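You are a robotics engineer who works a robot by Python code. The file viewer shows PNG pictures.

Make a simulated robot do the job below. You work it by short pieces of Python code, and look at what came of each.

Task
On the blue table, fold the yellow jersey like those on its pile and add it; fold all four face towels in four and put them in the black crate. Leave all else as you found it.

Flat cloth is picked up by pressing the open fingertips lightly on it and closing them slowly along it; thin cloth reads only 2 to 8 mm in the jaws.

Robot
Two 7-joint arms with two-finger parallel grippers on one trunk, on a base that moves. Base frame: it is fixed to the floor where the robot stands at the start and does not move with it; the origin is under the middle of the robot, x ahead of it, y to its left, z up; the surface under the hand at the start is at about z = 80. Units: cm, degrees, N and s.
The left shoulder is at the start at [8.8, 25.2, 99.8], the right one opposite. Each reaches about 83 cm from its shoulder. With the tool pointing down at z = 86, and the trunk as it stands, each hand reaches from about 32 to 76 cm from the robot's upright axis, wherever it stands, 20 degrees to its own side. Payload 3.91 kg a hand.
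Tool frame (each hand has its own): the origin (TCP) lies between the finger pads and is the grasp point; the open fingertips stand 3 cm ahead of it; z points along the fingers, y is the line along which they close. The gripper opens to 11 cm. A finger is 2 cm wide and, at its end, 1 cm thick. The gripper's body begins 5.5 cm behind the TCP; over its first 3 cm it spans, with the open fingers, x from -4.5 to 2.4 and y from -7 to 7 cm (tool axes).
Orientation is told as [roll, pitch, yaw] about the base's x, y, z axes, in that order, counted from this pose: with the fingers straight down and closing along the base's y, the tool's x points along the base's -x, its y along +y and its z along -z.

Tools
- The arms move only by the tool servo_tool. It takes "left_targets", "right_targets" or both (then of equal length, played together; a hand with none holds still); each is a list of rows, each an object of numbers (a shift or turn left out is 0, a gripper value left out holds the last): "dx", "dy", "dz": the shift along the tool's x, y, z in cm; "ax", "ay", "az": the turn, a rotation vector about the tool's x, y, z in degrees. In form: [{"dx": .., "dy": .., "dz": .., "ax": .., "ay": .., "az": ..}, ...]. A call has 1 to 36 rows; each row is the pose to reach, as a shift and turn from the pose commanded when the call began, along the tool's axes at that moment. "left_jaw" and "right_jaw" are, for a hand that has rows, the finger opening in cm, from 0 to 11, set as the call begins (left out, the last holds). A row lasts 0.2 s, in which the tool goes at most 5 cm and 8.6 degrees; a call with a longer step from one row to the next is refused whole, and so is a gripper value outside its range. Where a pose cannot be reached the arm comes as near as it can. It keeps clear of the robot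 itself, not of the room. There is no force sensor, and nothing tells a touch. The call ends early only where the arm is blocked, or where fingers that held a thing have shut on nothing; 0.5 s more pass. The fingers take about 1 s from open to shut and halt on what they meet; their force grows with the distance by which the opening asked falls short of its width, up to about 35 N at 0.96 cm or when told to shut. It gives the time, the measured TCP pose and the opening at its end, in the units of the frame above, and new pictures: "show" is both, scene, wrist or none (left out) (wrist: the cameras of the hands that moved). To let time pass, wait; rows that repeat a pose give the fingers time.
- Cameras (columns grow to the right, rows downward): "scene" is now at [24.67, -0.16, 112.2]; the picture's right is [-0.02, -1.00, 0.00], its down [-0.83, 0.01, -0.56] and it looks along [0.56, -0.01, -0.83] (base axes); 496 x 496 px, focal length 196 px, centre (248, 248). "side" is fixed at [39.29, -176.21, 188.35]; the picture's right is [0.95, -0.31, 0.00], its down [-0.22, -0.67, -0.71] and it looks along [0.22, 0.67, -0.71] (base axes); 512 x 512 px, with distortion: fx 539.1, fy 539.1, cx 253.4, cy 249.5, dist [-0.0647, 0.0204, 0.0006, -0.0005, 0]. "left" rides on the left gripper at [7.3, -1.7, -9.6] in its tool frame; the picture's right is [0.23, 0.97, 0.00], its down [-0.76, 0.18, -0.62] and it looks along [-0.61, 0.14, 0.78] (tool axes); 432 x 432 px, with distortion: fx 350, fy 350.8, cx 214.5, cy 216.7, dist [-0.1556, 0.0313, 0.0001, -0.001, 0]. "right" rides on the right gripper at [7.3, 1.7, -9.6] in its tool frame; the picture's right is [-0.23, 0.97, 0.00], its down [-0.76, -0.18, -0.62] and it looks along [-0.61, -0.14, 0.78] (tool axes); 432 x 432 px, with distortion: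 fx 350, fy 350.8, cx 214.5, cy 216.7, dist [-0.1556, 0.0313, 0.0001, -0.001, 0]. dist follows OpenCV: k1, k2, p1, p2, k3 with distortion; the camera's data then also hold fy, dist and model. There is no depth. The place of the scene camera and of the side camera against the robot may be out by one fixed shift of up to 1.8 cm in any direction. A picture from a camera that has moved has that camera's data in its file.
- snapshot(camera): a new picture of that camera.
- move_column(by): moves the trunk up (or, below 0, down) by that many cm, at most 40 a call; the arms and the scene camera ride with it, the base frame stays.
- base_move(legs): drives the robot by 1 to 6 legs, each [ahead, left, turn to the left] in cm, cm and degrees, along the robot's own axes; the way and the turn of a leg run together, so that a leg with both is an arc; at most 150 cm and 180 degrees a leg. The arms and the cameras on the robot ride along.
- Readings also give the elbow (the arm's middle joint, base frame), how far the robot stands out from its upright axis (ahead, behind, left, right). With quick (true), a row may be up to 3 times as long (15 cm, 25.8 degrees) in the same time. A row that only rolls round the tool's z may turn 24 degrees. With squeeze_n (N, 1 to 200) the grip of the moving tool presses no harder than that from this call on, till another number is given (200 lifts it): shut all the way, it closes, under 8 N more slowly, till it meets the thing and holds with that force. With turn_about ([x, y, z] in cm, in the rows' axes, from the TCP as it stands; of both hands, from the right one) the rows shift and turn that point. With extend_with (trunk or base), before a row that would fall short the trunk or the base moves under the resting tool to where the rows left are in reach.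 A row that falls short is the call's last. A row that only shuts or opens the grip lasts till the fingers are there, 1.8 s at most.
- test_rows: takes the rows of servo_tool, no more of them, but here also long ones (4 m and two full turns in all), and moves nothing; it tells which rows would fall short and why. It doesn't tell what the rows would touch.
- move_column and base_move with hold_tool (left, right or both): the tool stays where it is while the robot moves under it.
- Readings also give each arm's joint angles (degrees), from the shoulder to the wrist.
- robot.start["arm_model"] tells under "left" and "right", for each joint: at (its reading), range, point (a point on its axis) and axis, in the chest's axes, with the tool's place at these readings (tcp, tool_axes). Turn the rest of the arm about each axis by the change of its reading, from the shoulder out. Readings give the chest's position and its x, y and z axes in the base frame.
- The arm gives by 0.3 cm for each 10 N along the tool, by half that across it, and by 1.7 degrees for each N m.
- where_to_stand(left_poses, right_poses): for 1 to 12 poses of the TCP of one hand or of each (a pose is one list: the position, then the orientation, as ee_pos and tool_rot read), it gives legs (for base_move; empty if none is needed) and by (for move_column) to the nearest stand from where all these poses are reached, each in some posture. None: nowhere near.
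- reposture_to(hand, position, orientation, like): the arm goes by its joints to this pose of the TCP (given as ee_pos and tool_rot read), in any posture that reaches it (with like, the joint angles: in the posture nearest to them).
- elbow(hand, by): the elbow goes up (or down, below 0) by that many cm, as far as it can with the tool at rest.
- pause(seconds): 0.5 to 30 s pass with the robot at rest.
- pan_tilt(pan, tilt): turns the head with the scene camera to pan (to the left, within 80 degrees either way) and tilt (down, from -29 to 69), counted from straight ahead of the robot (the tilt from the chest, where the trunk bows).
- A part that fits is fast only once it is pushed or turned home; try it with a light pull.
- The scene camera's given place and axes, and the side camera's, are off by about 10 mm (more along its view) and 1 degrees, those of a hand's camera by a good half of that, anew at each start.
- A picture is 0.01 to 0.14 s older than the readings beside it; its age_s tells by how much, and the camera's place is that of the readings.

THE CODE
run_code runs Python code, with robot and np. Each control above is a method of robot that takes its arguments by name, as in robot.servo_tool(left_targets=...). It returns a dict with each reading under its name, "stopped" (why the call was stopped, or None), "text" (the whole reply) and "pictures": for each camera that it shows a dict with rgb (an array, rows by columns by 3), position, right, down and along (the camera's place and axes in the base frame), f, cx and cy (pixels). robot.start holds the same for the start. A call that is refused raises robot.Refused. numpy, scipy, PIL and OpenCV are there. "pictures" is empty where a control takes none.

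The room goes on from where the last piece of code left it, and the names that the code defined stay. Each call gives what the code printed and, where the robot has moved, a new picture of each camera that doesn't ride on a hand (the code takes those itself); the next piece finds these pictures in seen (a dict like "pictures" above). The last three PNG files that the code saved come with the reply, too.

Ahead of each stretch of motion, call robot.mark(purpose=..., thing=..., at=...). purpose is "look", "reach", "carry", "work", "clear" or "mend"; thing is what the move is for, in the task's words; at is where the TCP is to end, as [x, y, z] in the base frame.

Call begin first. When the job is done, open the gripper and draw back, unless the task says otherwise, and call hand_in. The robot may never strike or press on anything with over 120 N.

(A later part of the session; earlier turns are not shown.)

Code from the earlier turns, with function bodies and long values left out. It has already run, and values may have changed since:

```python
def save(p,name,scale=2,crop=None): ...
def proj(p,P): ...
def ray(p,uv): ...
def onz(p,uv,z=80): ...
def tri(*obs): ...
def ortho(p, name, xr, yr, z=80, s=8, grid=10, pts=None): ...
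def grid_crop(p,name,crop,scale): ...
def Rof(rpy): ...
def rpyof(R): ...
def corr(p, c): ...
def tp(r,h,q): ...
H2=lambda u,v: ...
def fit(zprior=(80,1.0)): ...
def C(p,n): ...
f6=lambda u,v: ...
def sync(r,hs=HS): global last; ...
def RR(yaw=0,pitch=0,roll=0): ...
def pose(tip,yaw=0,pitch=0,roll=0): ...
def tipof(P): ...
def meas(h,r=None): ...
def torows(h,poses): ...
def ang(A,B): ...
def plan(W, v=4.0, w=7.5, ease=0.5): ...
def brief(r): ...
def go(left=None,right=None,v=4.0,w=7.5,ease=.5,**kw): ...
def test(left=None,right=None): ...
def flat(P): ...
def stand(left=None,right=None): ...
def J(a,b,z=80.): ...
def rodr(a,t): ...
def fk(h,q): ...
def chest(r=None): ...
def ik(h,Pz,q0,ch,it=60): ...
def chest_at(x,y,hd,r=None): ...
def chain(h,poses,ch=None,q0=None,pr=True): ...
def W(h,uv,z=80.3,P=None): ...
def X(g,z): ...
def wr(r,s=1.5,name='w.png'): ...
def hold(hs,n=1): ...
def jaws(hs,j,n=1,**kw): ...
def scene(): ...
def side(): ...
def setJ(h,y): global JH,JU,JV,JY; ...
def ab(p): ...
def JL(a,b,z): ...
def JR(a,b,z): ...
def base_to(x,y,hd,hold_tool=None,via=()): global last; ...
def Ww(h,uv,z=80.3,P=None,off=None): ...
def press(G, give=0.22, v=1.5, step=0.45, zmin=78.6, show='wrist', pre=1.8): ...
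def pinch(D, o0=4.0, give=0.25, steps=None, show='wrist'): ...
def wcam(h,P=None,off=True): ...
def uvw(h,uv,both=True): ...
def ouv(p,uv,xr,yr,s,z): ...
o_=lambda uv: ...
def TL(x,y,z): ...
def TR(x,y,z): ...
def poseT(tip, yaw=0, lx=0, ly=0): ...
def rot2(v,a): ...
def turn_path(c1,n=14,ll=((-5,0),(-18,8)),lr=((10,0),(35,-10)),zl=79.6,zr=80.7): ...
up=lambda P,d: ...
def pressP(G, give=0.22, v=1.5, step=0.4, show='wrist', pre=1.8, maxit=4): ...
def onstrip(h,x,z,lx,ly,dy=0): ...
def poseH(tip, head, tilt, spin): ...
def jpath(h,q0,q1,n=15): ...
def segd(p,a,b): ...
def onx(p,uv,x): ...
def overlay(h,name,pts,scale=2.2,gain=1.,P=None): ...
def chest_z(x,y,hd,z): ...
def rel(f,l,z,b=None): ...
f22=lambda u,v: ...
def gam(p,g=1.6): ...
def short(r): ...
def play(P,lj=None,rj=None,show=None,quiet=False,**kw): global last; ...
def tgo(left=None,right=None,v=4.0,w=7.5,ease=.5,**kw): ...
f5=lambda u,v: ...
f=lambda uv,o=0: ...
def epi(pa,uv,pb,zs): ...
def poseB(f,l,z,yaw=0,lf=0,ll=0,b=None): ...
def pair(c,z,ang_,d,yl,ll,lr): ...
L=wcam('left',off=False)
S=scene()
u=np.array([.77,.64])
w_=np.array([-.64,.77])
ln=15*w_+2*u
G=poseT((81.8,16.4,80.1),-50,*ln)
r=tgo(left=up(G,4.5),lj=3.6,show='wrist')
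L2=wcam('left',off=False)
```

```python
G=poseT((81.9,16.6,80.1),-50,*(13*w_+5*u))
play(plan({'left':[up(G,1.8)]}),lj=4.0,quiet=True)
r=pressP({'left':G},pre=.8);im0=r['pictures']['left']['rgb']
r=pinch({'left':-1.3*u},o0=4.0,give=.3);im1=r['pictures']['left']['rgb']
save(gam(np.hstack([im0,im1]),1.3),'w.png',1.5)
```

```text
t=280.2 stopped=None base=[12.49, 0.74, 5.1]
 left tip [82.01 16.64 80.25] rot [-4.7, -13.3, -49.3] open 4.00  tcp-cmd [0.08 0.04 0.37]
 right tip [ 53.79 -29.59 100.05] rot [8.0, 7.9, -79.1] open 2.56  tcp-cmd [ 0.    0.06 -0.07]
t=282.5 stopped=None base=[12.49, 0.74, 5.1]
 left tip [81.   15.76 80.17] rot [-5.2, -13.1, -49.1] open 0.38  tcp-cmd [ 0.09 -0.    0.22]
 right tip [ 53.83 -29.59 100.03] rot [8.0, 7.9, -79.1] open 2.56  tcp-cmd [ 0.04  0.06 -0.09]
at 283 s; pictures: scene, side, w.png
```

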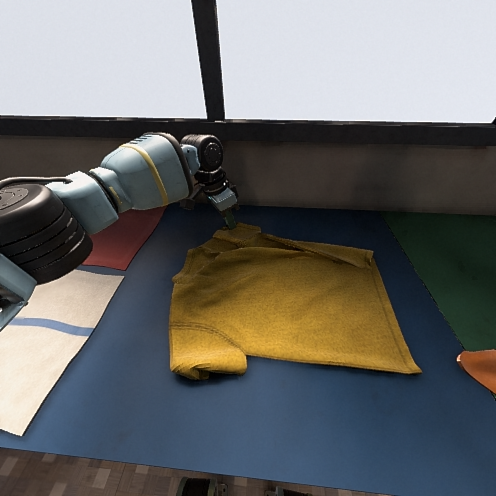

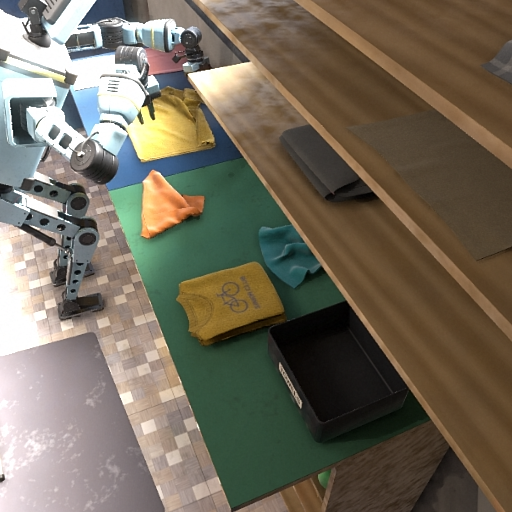

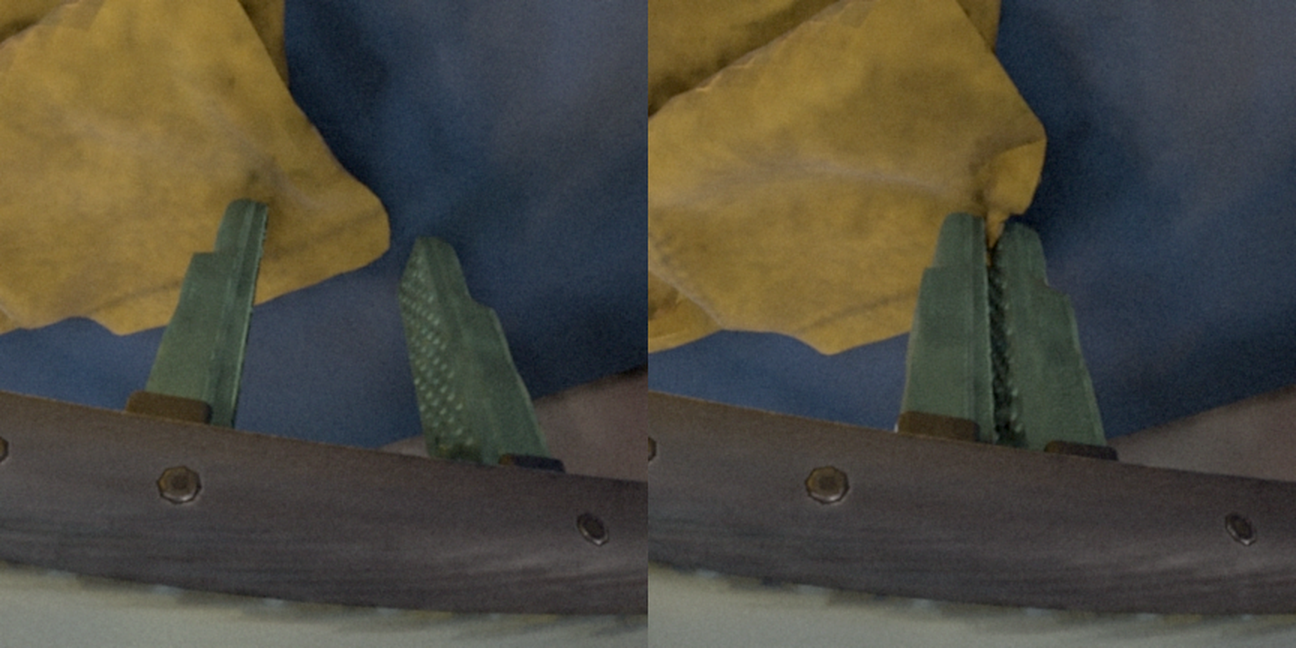

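```python
robot.mark(purpose="work",thing="yellow jersey",at=[84,15,95])
r=tgo(left=[poseT((82.5,15.3,85),-52,-16,11),poseT((85,14.2,92.5),-55,-30,8)],v=3,show='wrist')
save(gam(r['pictures']['left'],1.3),'w.png',1.5)
S=scene();grid_crop(dict(rgb=gam(S,1.8)),'a.png',(160,160,390,310),5)
Sd=side();grid_crop(dict(rgb=gam(Sd,1.0)),'c.png',(100,50,230,170),7)
```

```text
t=284.0 stopped=None base=[12.49, 0.74, 5.1]
 left tip [85.03 14.22 92.41] rot [21.2, -23.5, -59.3] open 0.38  tcp-cmd [ 0.03  0.03 -0.1 ]
 right tip [ 53.87 -29.61  99.96] rot [7.9, 7.9, -79.1] open 2.56  tcp-cmd [ 0.08  0.04 -0.16]
at 284 s; pictures: scene, side, w.png, a.png, c.png
```

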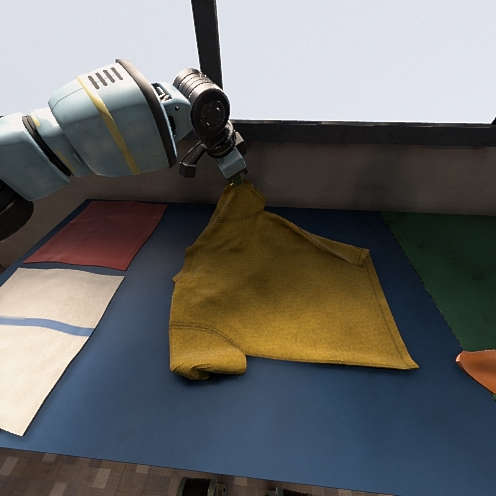

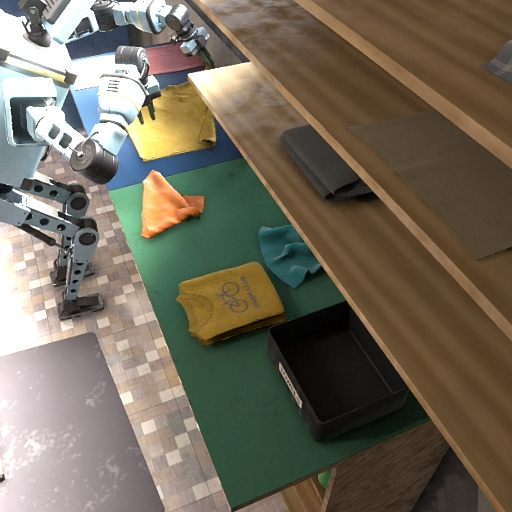

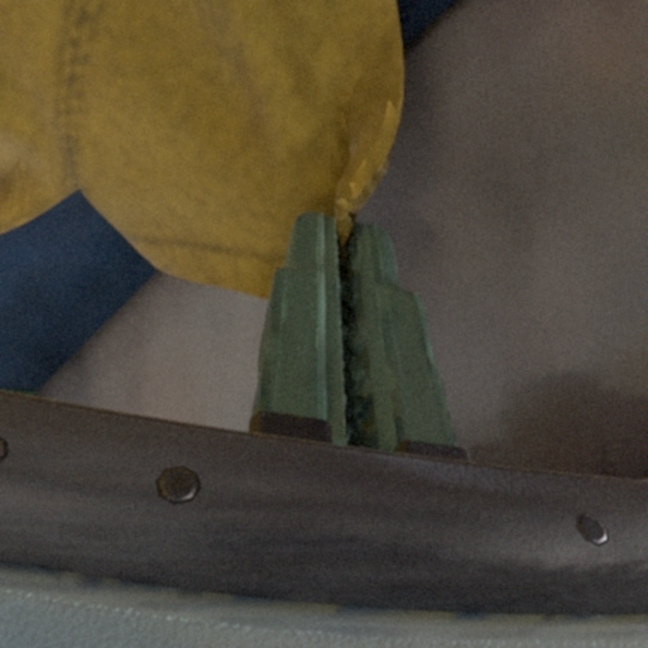

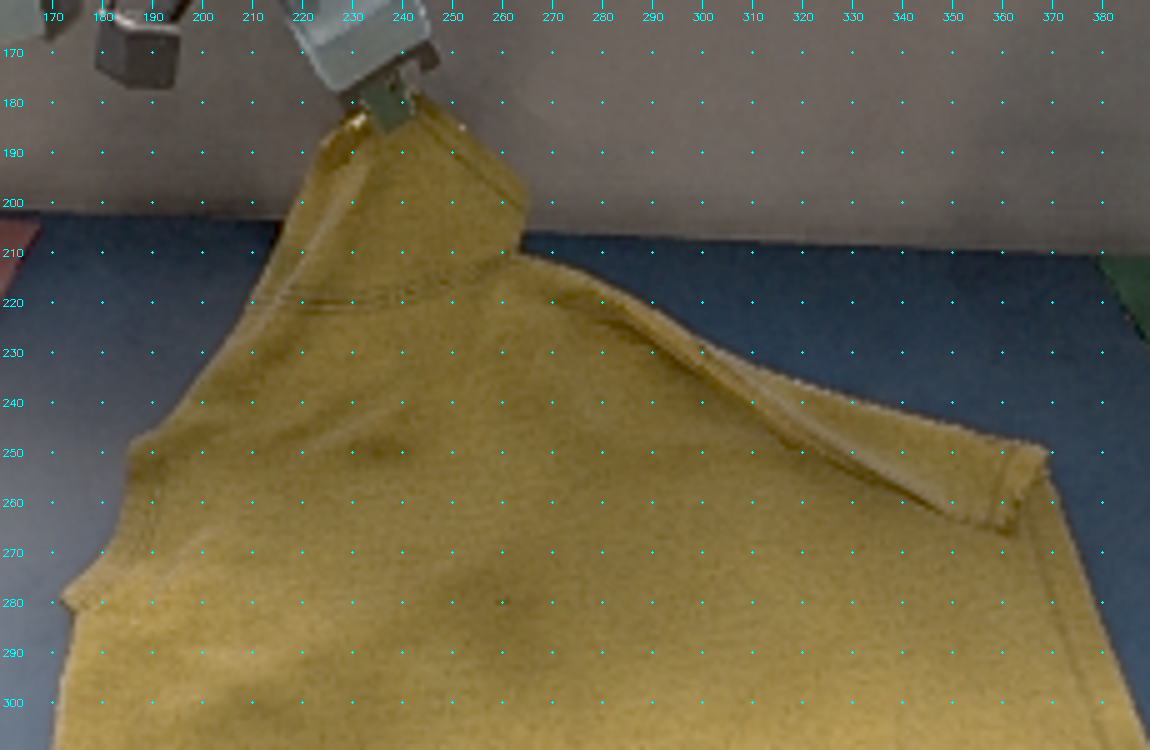

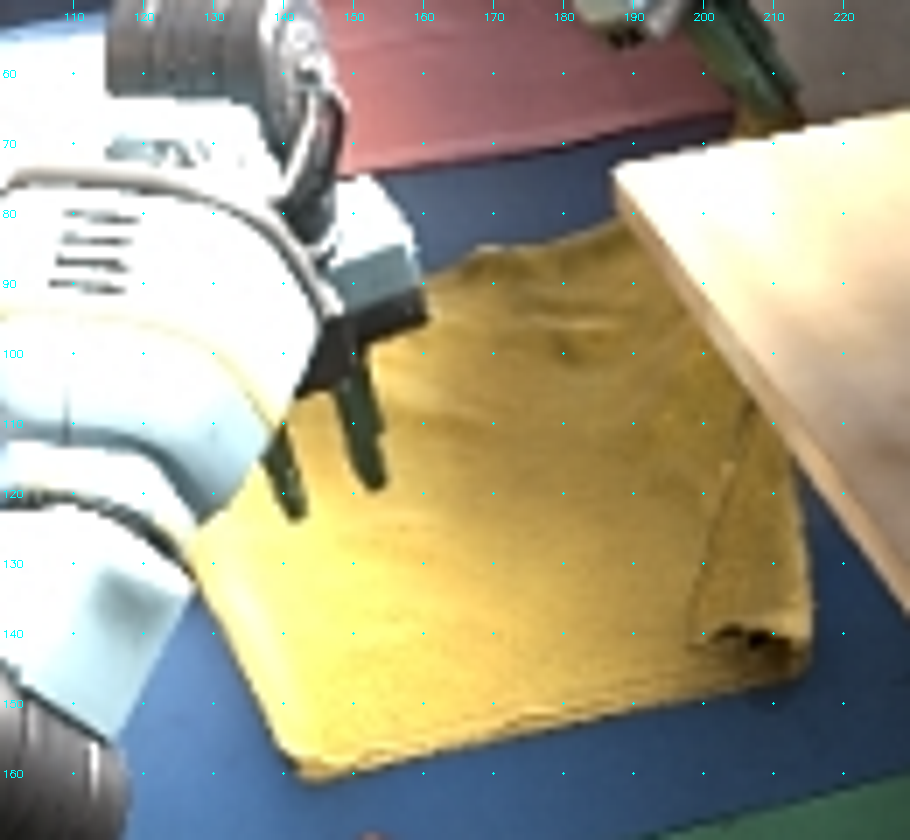

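```python
robot.mark(purpose="work",thing="yellow jersey",at=[60,14,86])
r=tgo(left=[poseT((77,14.2,93.3),-60,-24,8),poseT((68.5,14.2,90.5),-64,-24,10),poseT((62.3,14.2,86.0),-66,-32,14)],v=2.6,show='wrist')
save(gam(r['pictures']['left'],1.3),'w.png',1.5)
S=scene();grid_crop(dict(rgb=gam(S,1.8)),'a.png',(160,190,430,390),4)
Sd=side();ortho(Sd,'c.png',(35,88),(-30,35),z=80.8,s=14,grid=5)
```

```text
t=286.8 stopped=None base=[12.49, 0.74, 5.1]
 left tip [62.32 14.15 85.88] rot [24.9, -25.2, -71.4] open 0.36  tcp-cmd [ 0.02 -0.04 -0.12]
 right tip [ 53.88 -29.61  99.95] rot [7.9, 7.9, -79.1] open 2.56  tcp-cmd [ 0.09  0.04 -0.17]
at 287 s; pictures: scene, side, w.png, a.png, c.png
```

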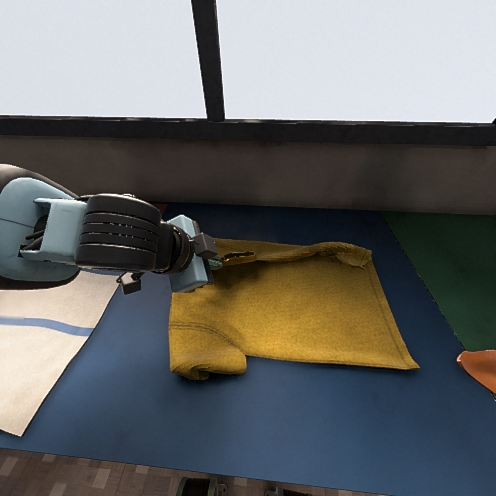

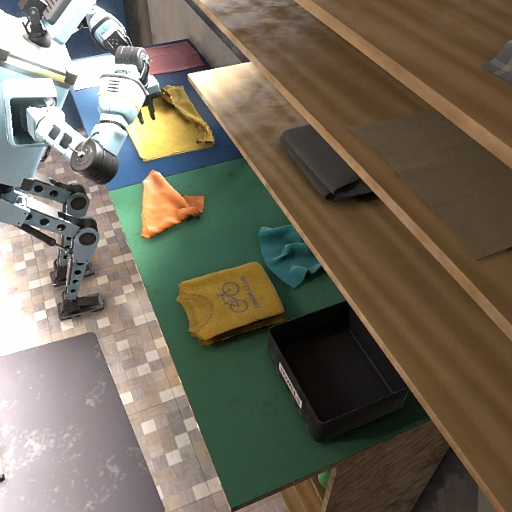

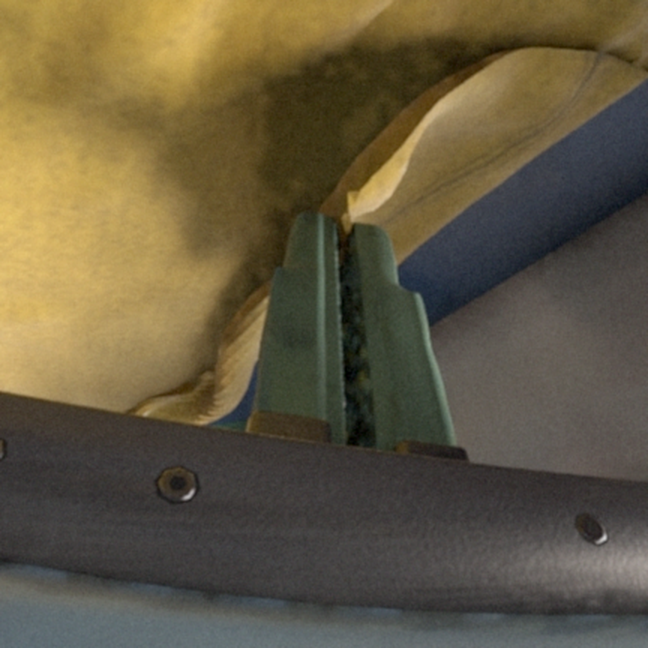

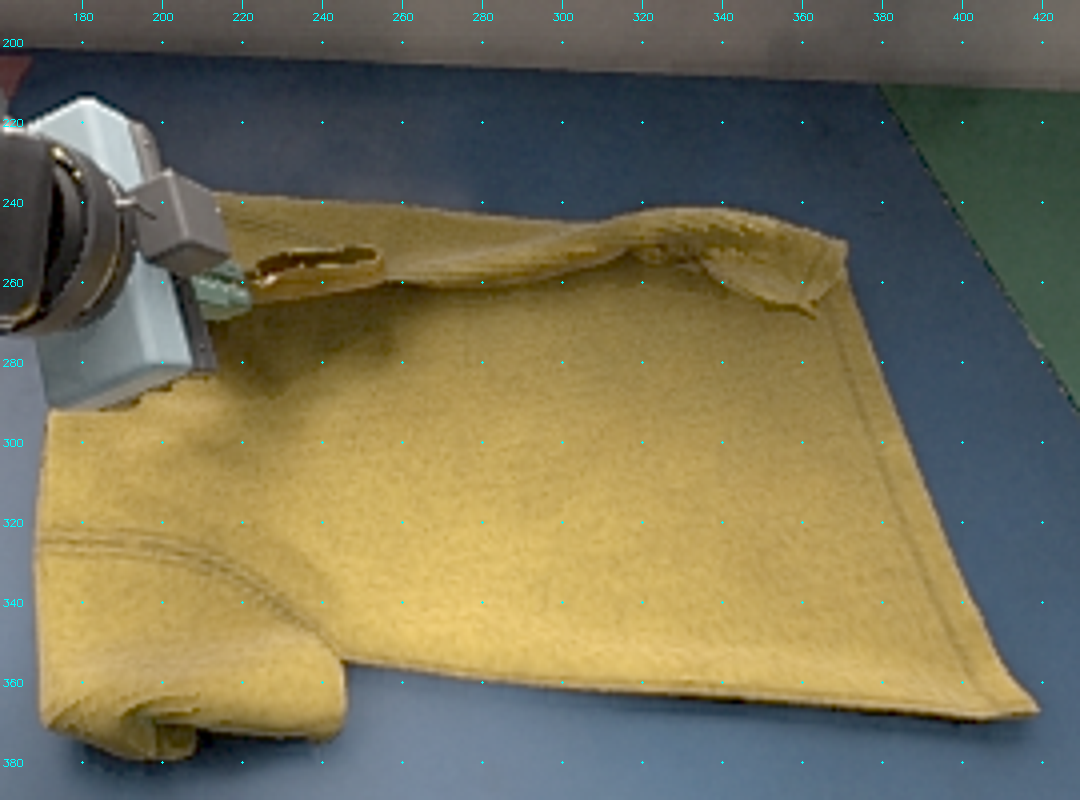

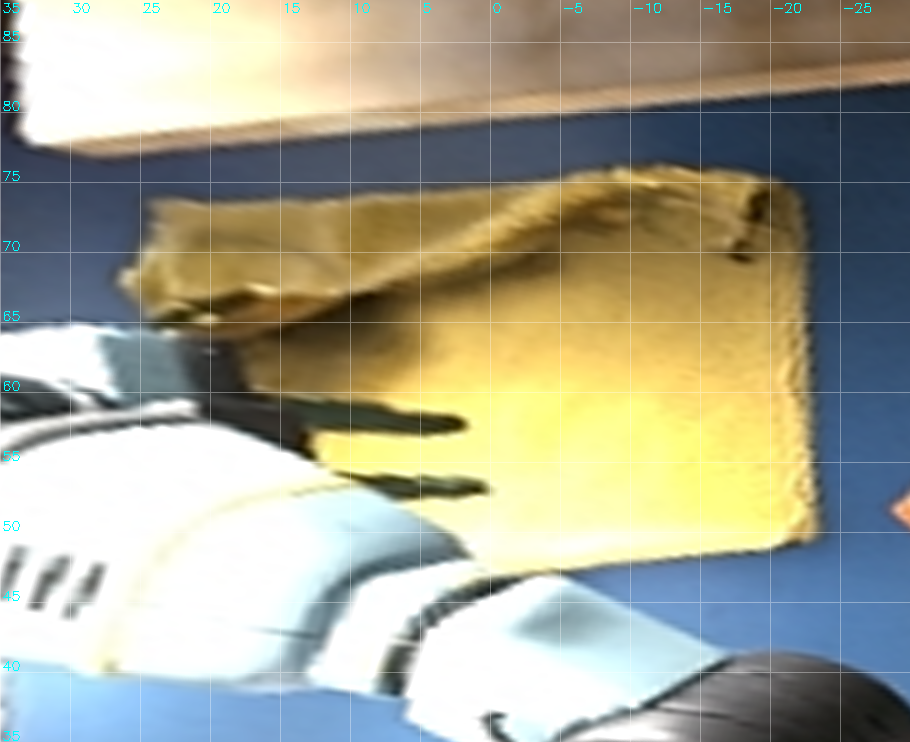

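```python
for z in (80.8,81.5):
    print(z,[onz(S,uv,z).round(1) for uv in [(215,238),(260,241),(300,244.5),(371,250)]])
print('near hem corner',onz(S,(419,367),80.3).round(1),'armpit',onz(S,(246,354.5),80.3).round(1),'seam',onz(S,(168,325),80.3).round(1),'flap corner',onz(S,(363,268),81).round(1))
print(tri((S,(363,268)),(Sd,proj(Sd,[69.4,-18.3,80.8]))))
ortho(dict(S,rgb=gam(S,1.5)),'o.png',(35,88),(-30,35),z=80.8,s=14,grid=5)
```

```text
80.8 [array([73.9, 19.5, 80.8]), array([74.7,  7.1, 80.8]), array([75.1, -3.5, 80.8]), array([ 76.1, -21.6,  80.8])]
81.5 [array([73.2, 19.2, 81.5]), array([74.1,  7.1, 81.5]), array([74.5, -3.4, 81.5]), array([ 75.4, -21.1,  81.5])]
near hem corner [ 49.7 -23.3  80.3] armpit [46.8  6.1 80.3] seam [49.4 22.1 80.3] flap corner [ 69.5 -18.2  81. ]
(array([ 69.49734346, -18.25165818,  80.84878502]), [0.11585099803750065, 0.11585099803752215])
at 287 s; pictures: o.png
```

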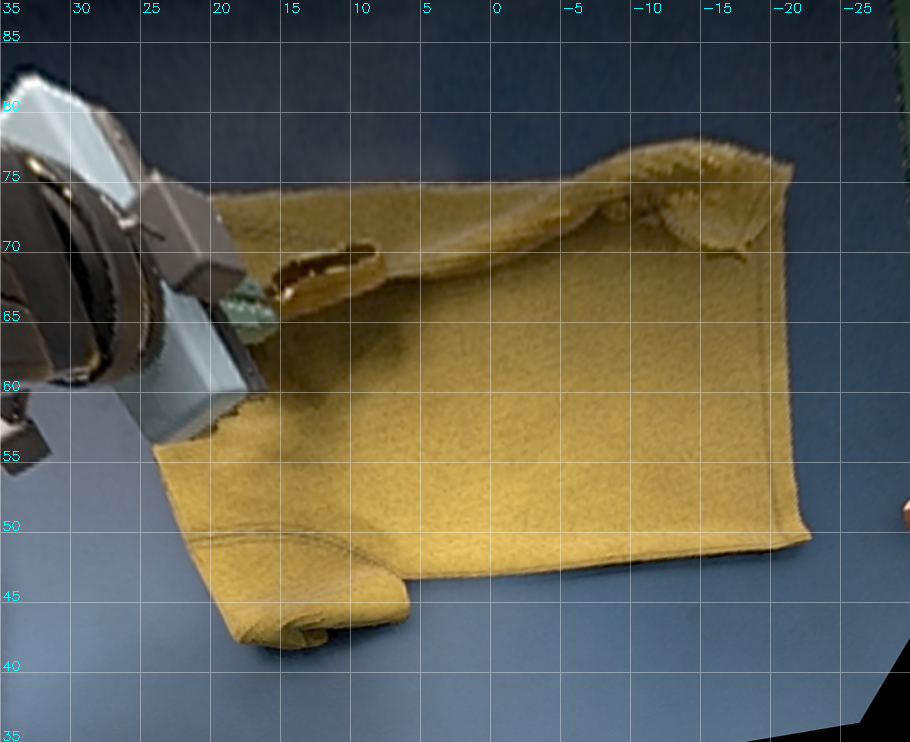

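```python
robot.mark(purpose="reach",thing="yellow jersey",at=[71.5,-18.5,88])
r=tgo(left=poseT((61.2,14.4,83.6),-68,-38,14),right=poseT((70.5,-19,87),0,-10,-6),rj=4.0,show='wrist');wr(r)
R_=wcam('right',off=False)
ortho(dict(R_,rgb=gam(R_,1.4)),'o.png',(62,82),(-27,-3),z=81.0,s=40,grid=2)
S=scene();grid_crop(dict(rgb=gam(S,1.8)),'a.png',(160,190,430,390),4)
```

```text
t=289.8 stopped=None base=[12.49, 0.74, 5.1]
 left tip [61.2  14.34 83.47] rot [32.1, -26.0, -75.3] open 0.36  tcp-cmd [ 0.01 -0.06 -0.13]
 right tip [ 70.62 -19.07  86.76] rot [5.8, -9.9, -0.5] open 3.98  tcp-cmd [ 0.12 -0.06 -0.24]
at 290 s; pictures: scene, side, w.png, o.png, a.png
```

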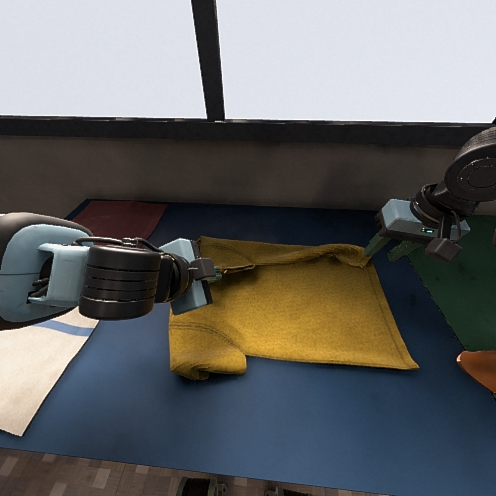

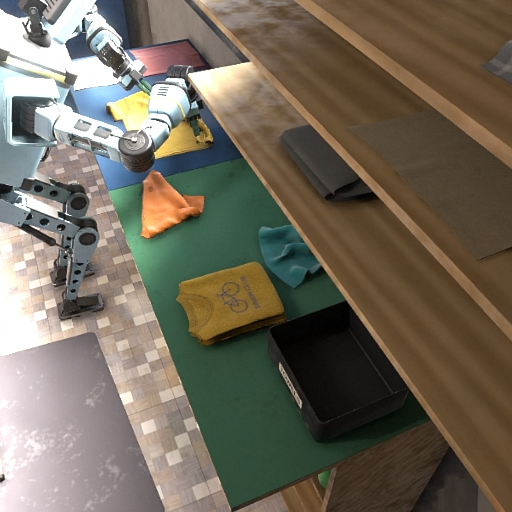

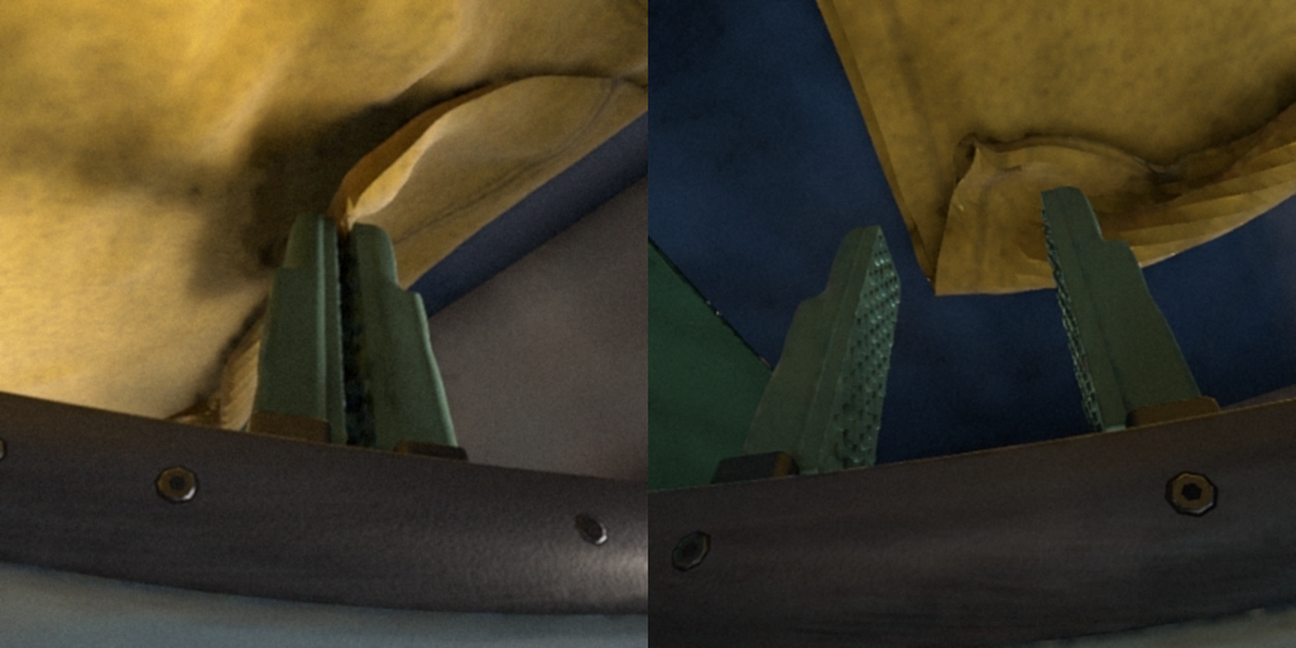

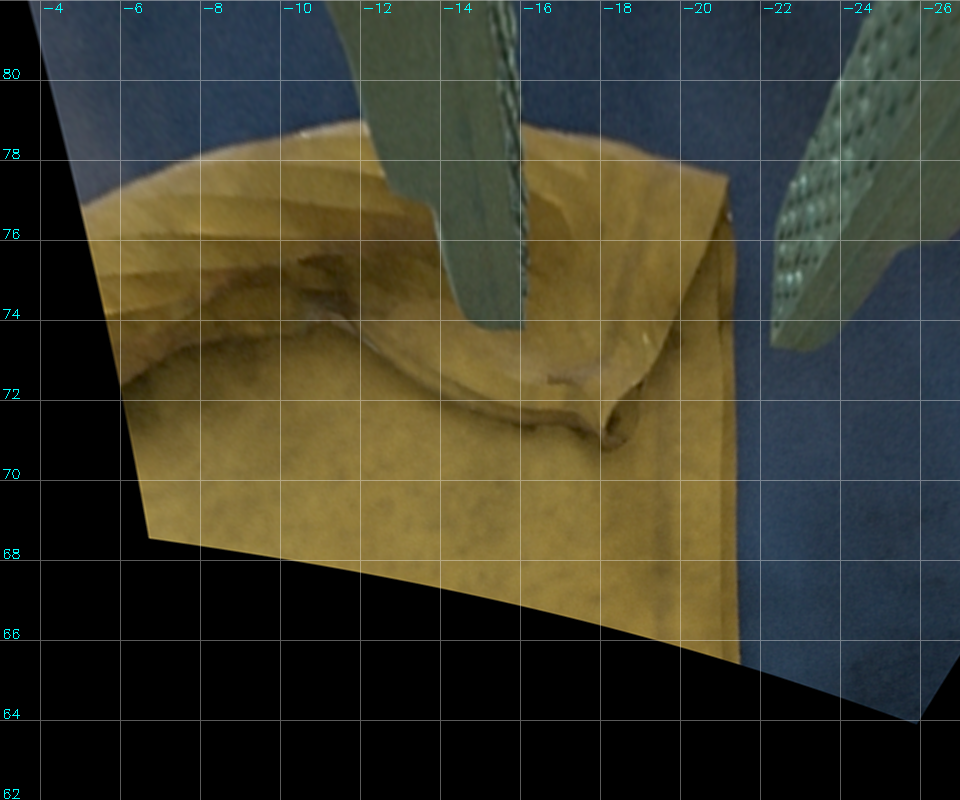

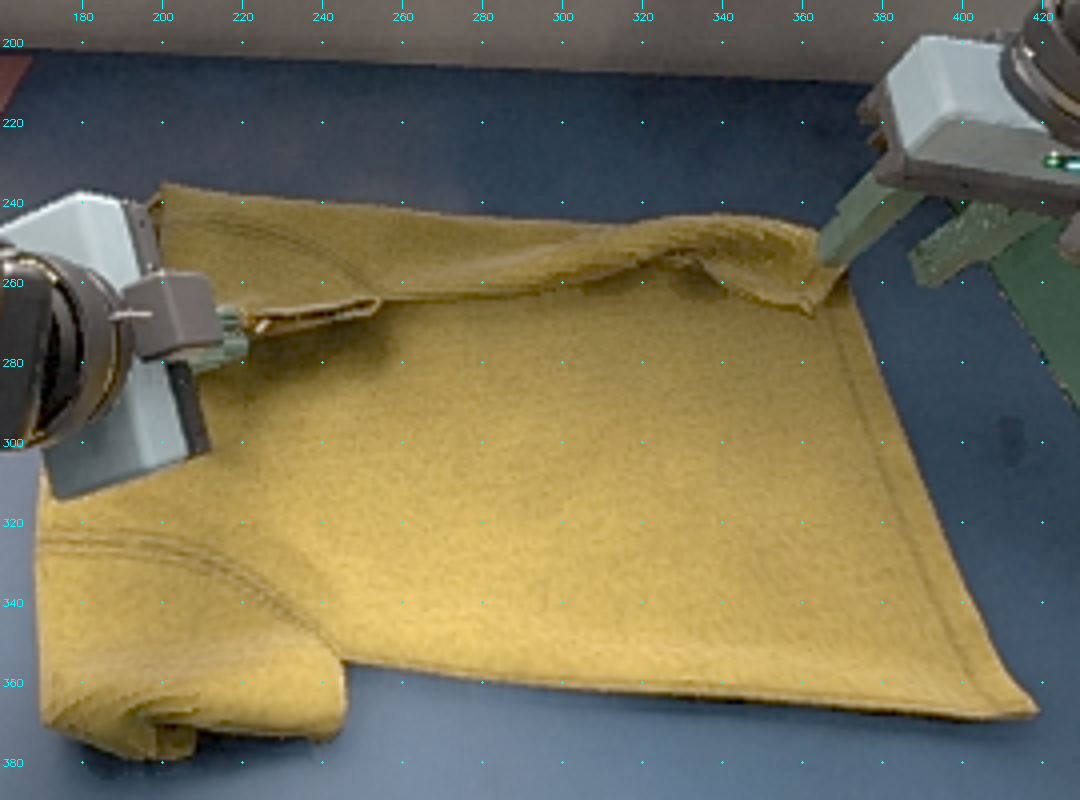

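```python
G=poseT((72.9,-18.3,80.8),-18,0,-1)
play(plan({'right':[up(G,2.5)]}),rj=3.8,quiet=True)
r=pressP({'right':G},give=.1,pre=1.0,step=.2);im0=r['pictures']['right']['rgb']
save(gam(im0,1.4),'w.png',2)
```

```text
t=293.2 stopped=None base=[12.49, 0.74, 5.1]
 left tip [61.17 14.36 83.5 ] rot [32.1, -26.0, -75.3] open 0.36  tcp-cmd [-0.02 -0.04 -0.1 ]
 right tip [ 73.04 -18.4   80.68] rot [1.2, 0.1, -18.2] open 3.58  tcp-cmd [ 0.13 -0.11  0.18]
at 293 s; pictures: scene, side, w.png
```

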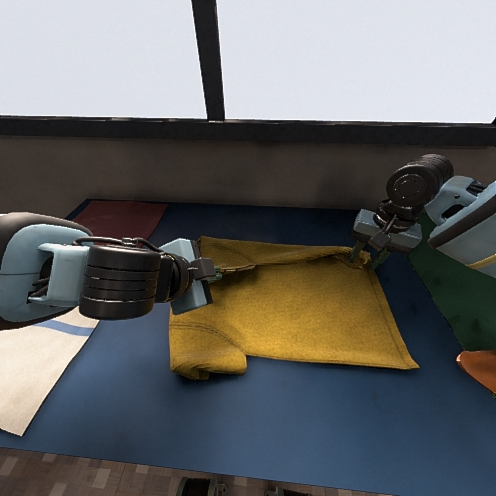

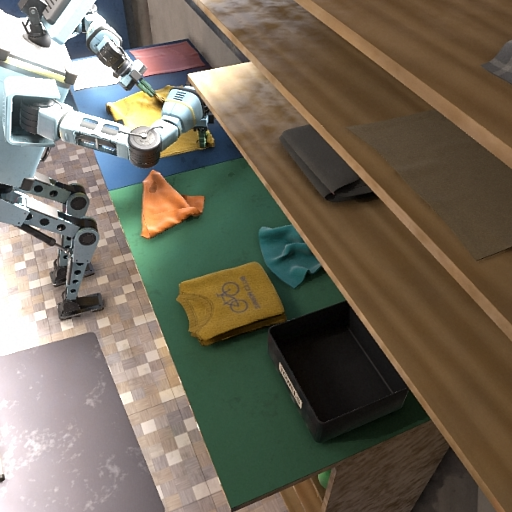

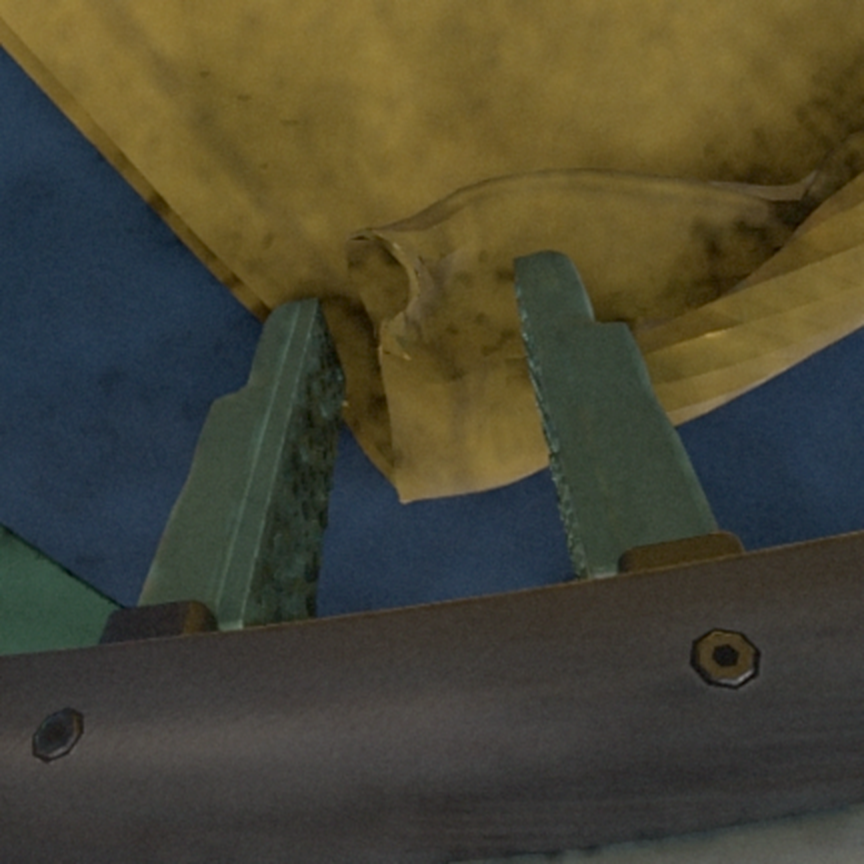

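```python
r=pinch({'right':1.4*rot2([0,1],-18)},o0=3.6,give=.08);im1=r['pictures']['right']['rgb']
robot.mark(purpose="work",thing="yellow jersey",at=[72,-20.5,86])
r=go(right=poseT((72.6,-18.6,83.3),-10,0,-15),show='wrist')
save(gam(np.hstack([im1,r['pictures']['right']['rgb']]),1.4),'w.png',1.5)
S=scene();grid_crop(dict(rgb=gam(S,1.8)),'a.png',(160,190,430,390),4)
```

```text
t=295.4 stopped=None base=[12.49, 0.74, 5.1]
 left tip [61.18 14.33 83.51] rot [32.1, -26.0, -75.3] open 0.36  tcp-cmd [-0.01 -0.07 -0.09]
 right tip [ 73.42 -17.17  80.72] rot [0.8, 0.1, -18.2] open 0.46  tcp-cmd [ 0.08 -0.19  0.12]
t=296.4 stopped=None base=[12.49, 0.74, 5.1]
 left tip [61.21 14.34 83.5 ] rot [32.1, -26.0, -75.3] open 0.36  tcp-cmd [ 0.02 -0.06 -0.1 ]
 right tip [ 72.69 -18.79  83.15] rot [14.3, 2.4, -9.9] open 0.40  tcp-cmd [ 0.08 -0.16 -0.15]
at 297 s; pictures: scene, side, w.png, a.png
```

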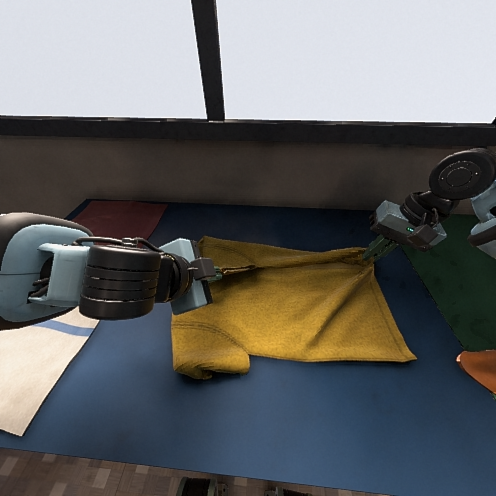

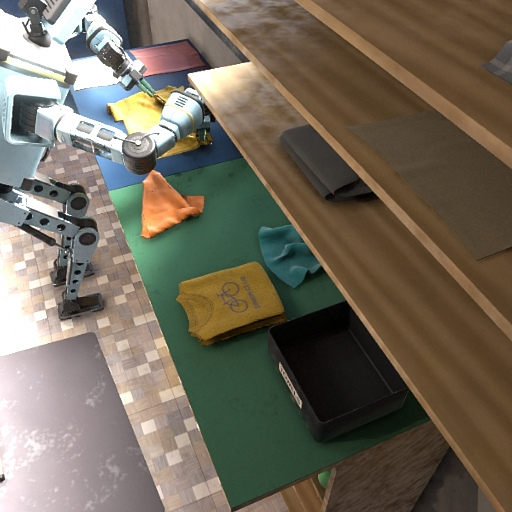

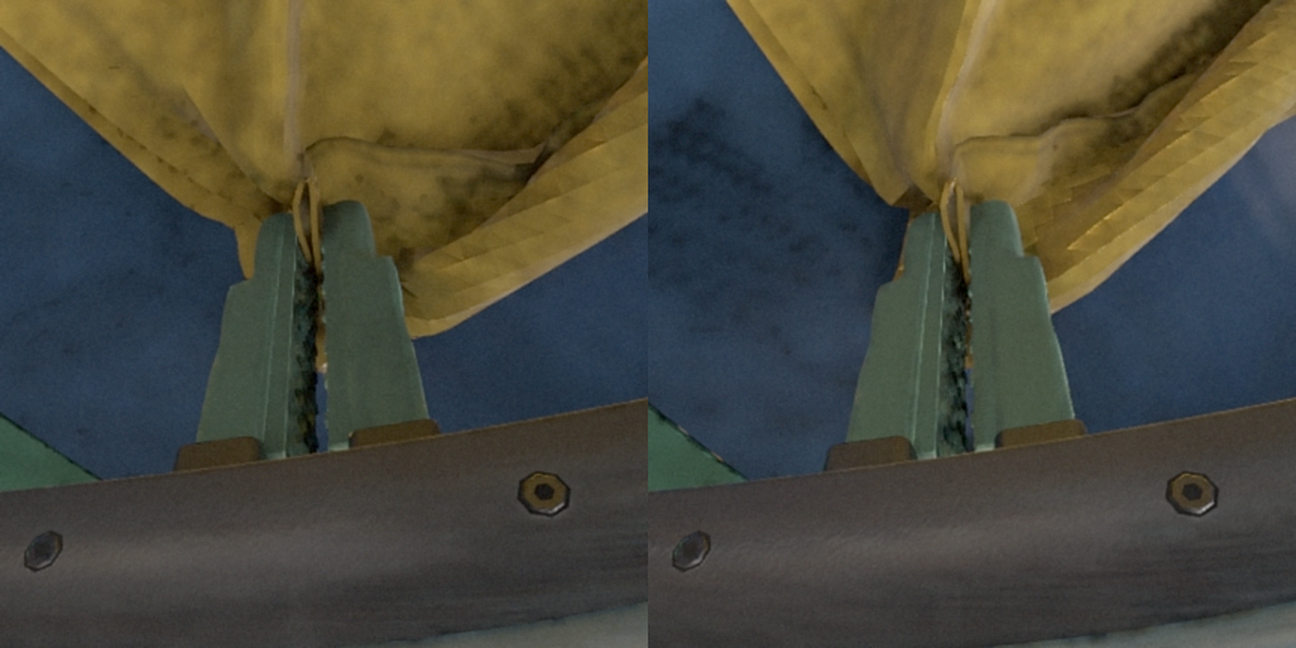

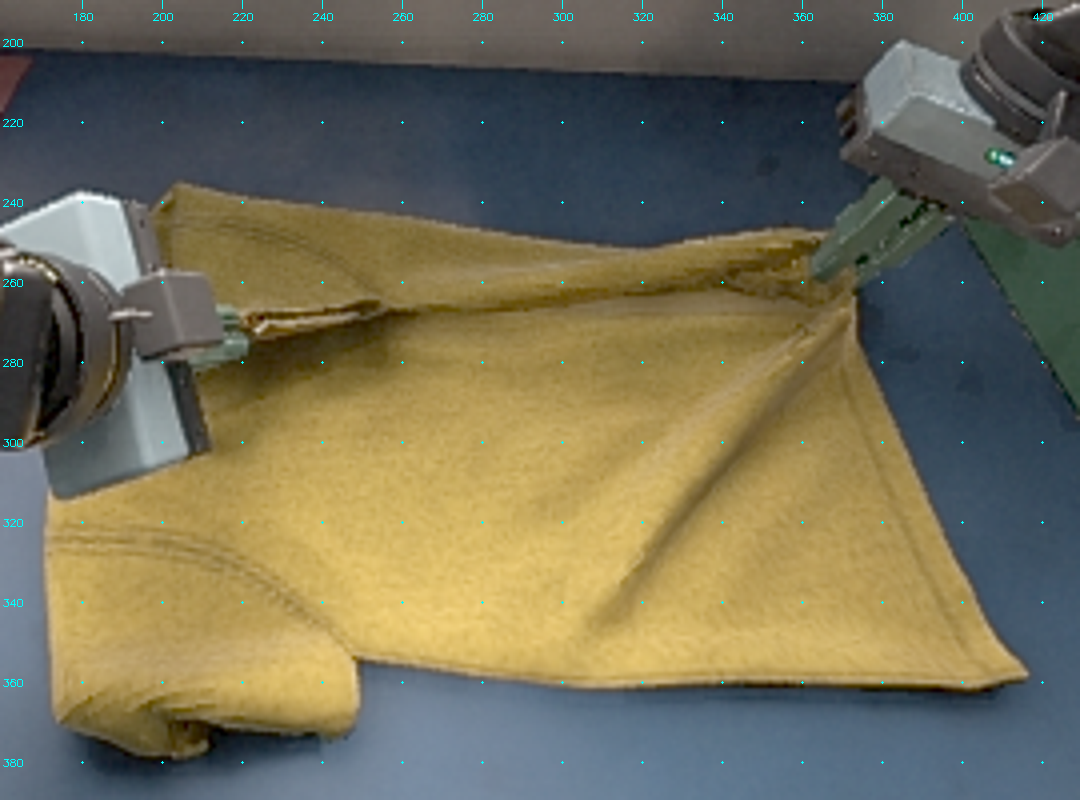

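```python
robot.mark(purpose="mend",thing="yellow jersey",at=[72,-19,85])
r=play(plan({'right':[poseT((72.2,-18.6,82.4),-10,0,-18)]}),rj=1.8,quiet=True,show='wrist')
r2=robot.snapshot(camera='right')
save(gam(np.hstack([r['pictures']['right']['rgb'],r2['pictures']['right']['rgb']]),1.4),'w.png',1.5)
S=scene();grid_crop(dict(rgb=gam(S,1.8)),'a.png',(160,190,430,390),4)
```

```text
at 298 s; pictures: scene, side, w.png, a.png
```

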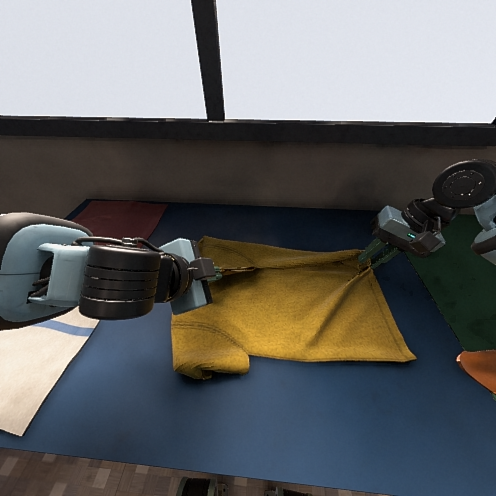

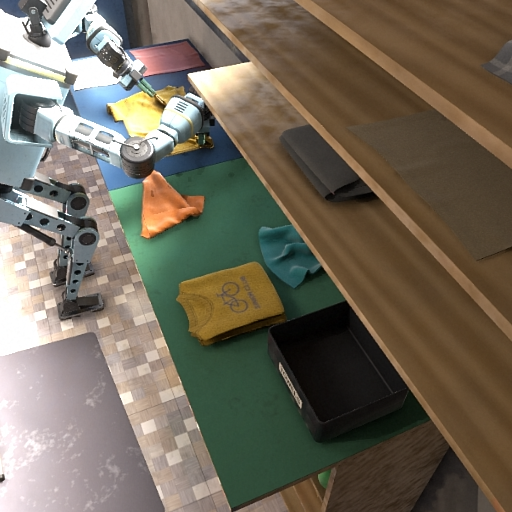

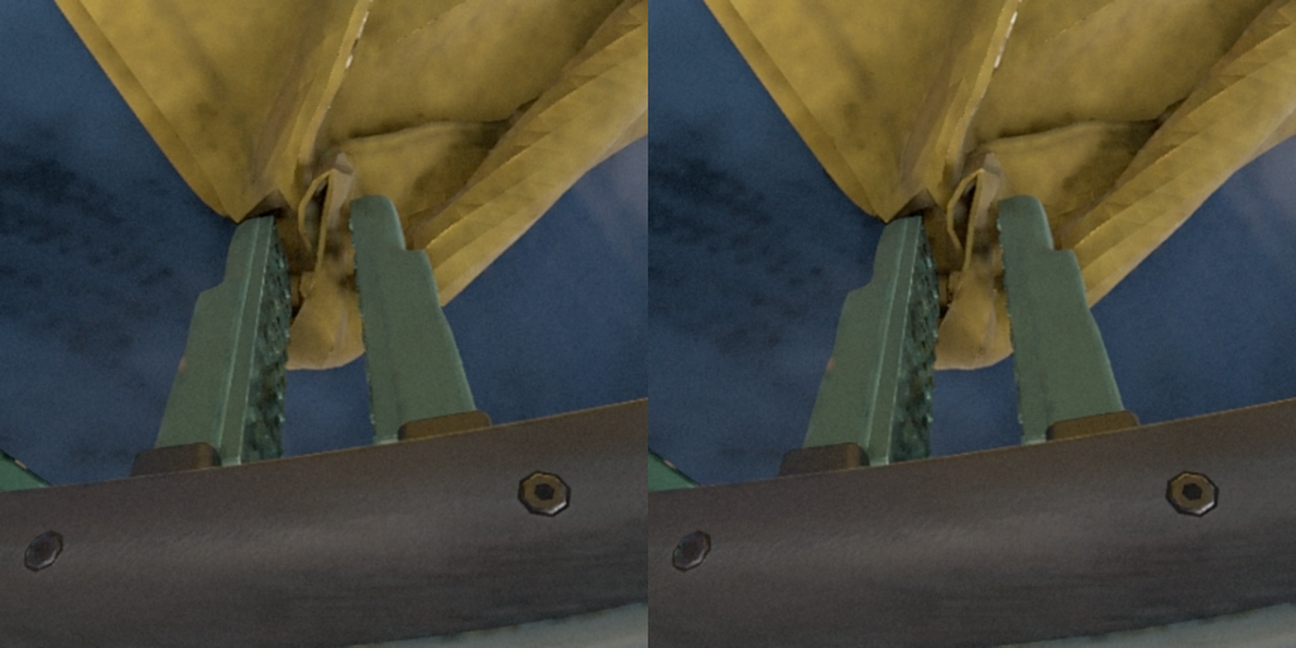

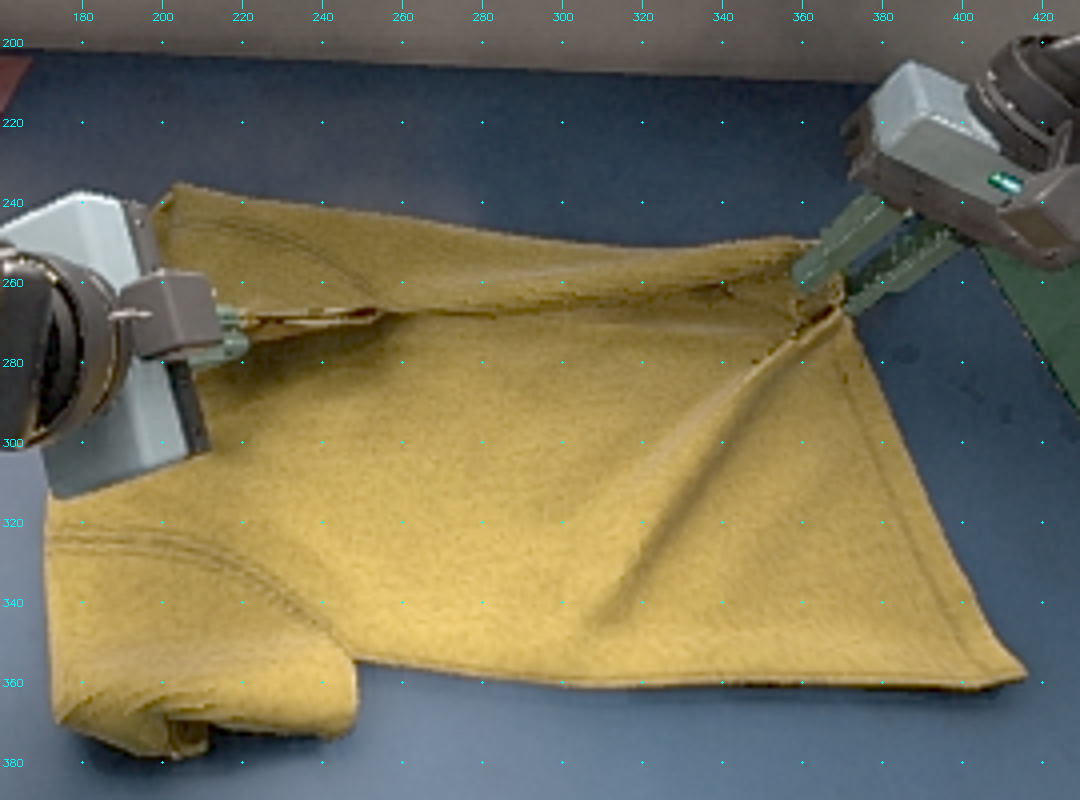

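```python
r=play(plan({'right':[poseT((72.3,-18.5,82.6),-10,0,-18)]}),rj=0,quiet=True)
r=play(hold(['right'],2),show='wrist');im1=r['pictures']['right']['rgb']
r=go(right=poseT((73.3,-20.3,84.6),-10,0,-22),show='wrist',v=2)
save(gam(np.hstack([im1,r['pictures']['right']['rgb']]),1.4),'w.png',1.5)
S=scene();grid_crop(dict(rgb=gam(S,1.8)),'a.png',(160,190,430,390),4)
```

```text
t=299.0 stopped=None base=[12.49, 0.74, 5.1]
 left tip [61.22 14.36 83.49] rot [32.1, -26.0, -75.3] open 0.36  tcp-cmd [ 0.03 -0.04 -0.11]
 right tip [ 72.43 -18.59  82.43] rot [17.6, 3.1, -9.8] open 0.34  tcp-cmd [ 0.13 -0.08 -0.16]
t=299.8 stopped=None base=[12.49, 0.74, 5.1]
 left tip [61.22 14.35 83.49] rot [32.1, -26.0, -75.3] open 0.36  tcp-cmd [ 0.03 -0.05 -0.11]
 right tip [ 73.36 -20.41  84.4 ] rot [21.4, 3.6, -9.5] open 0.34  tcp-cmd [ 0.05 -0.1  -0.19]
at 300 s; pictures: scene, side, w.png, a.png
```

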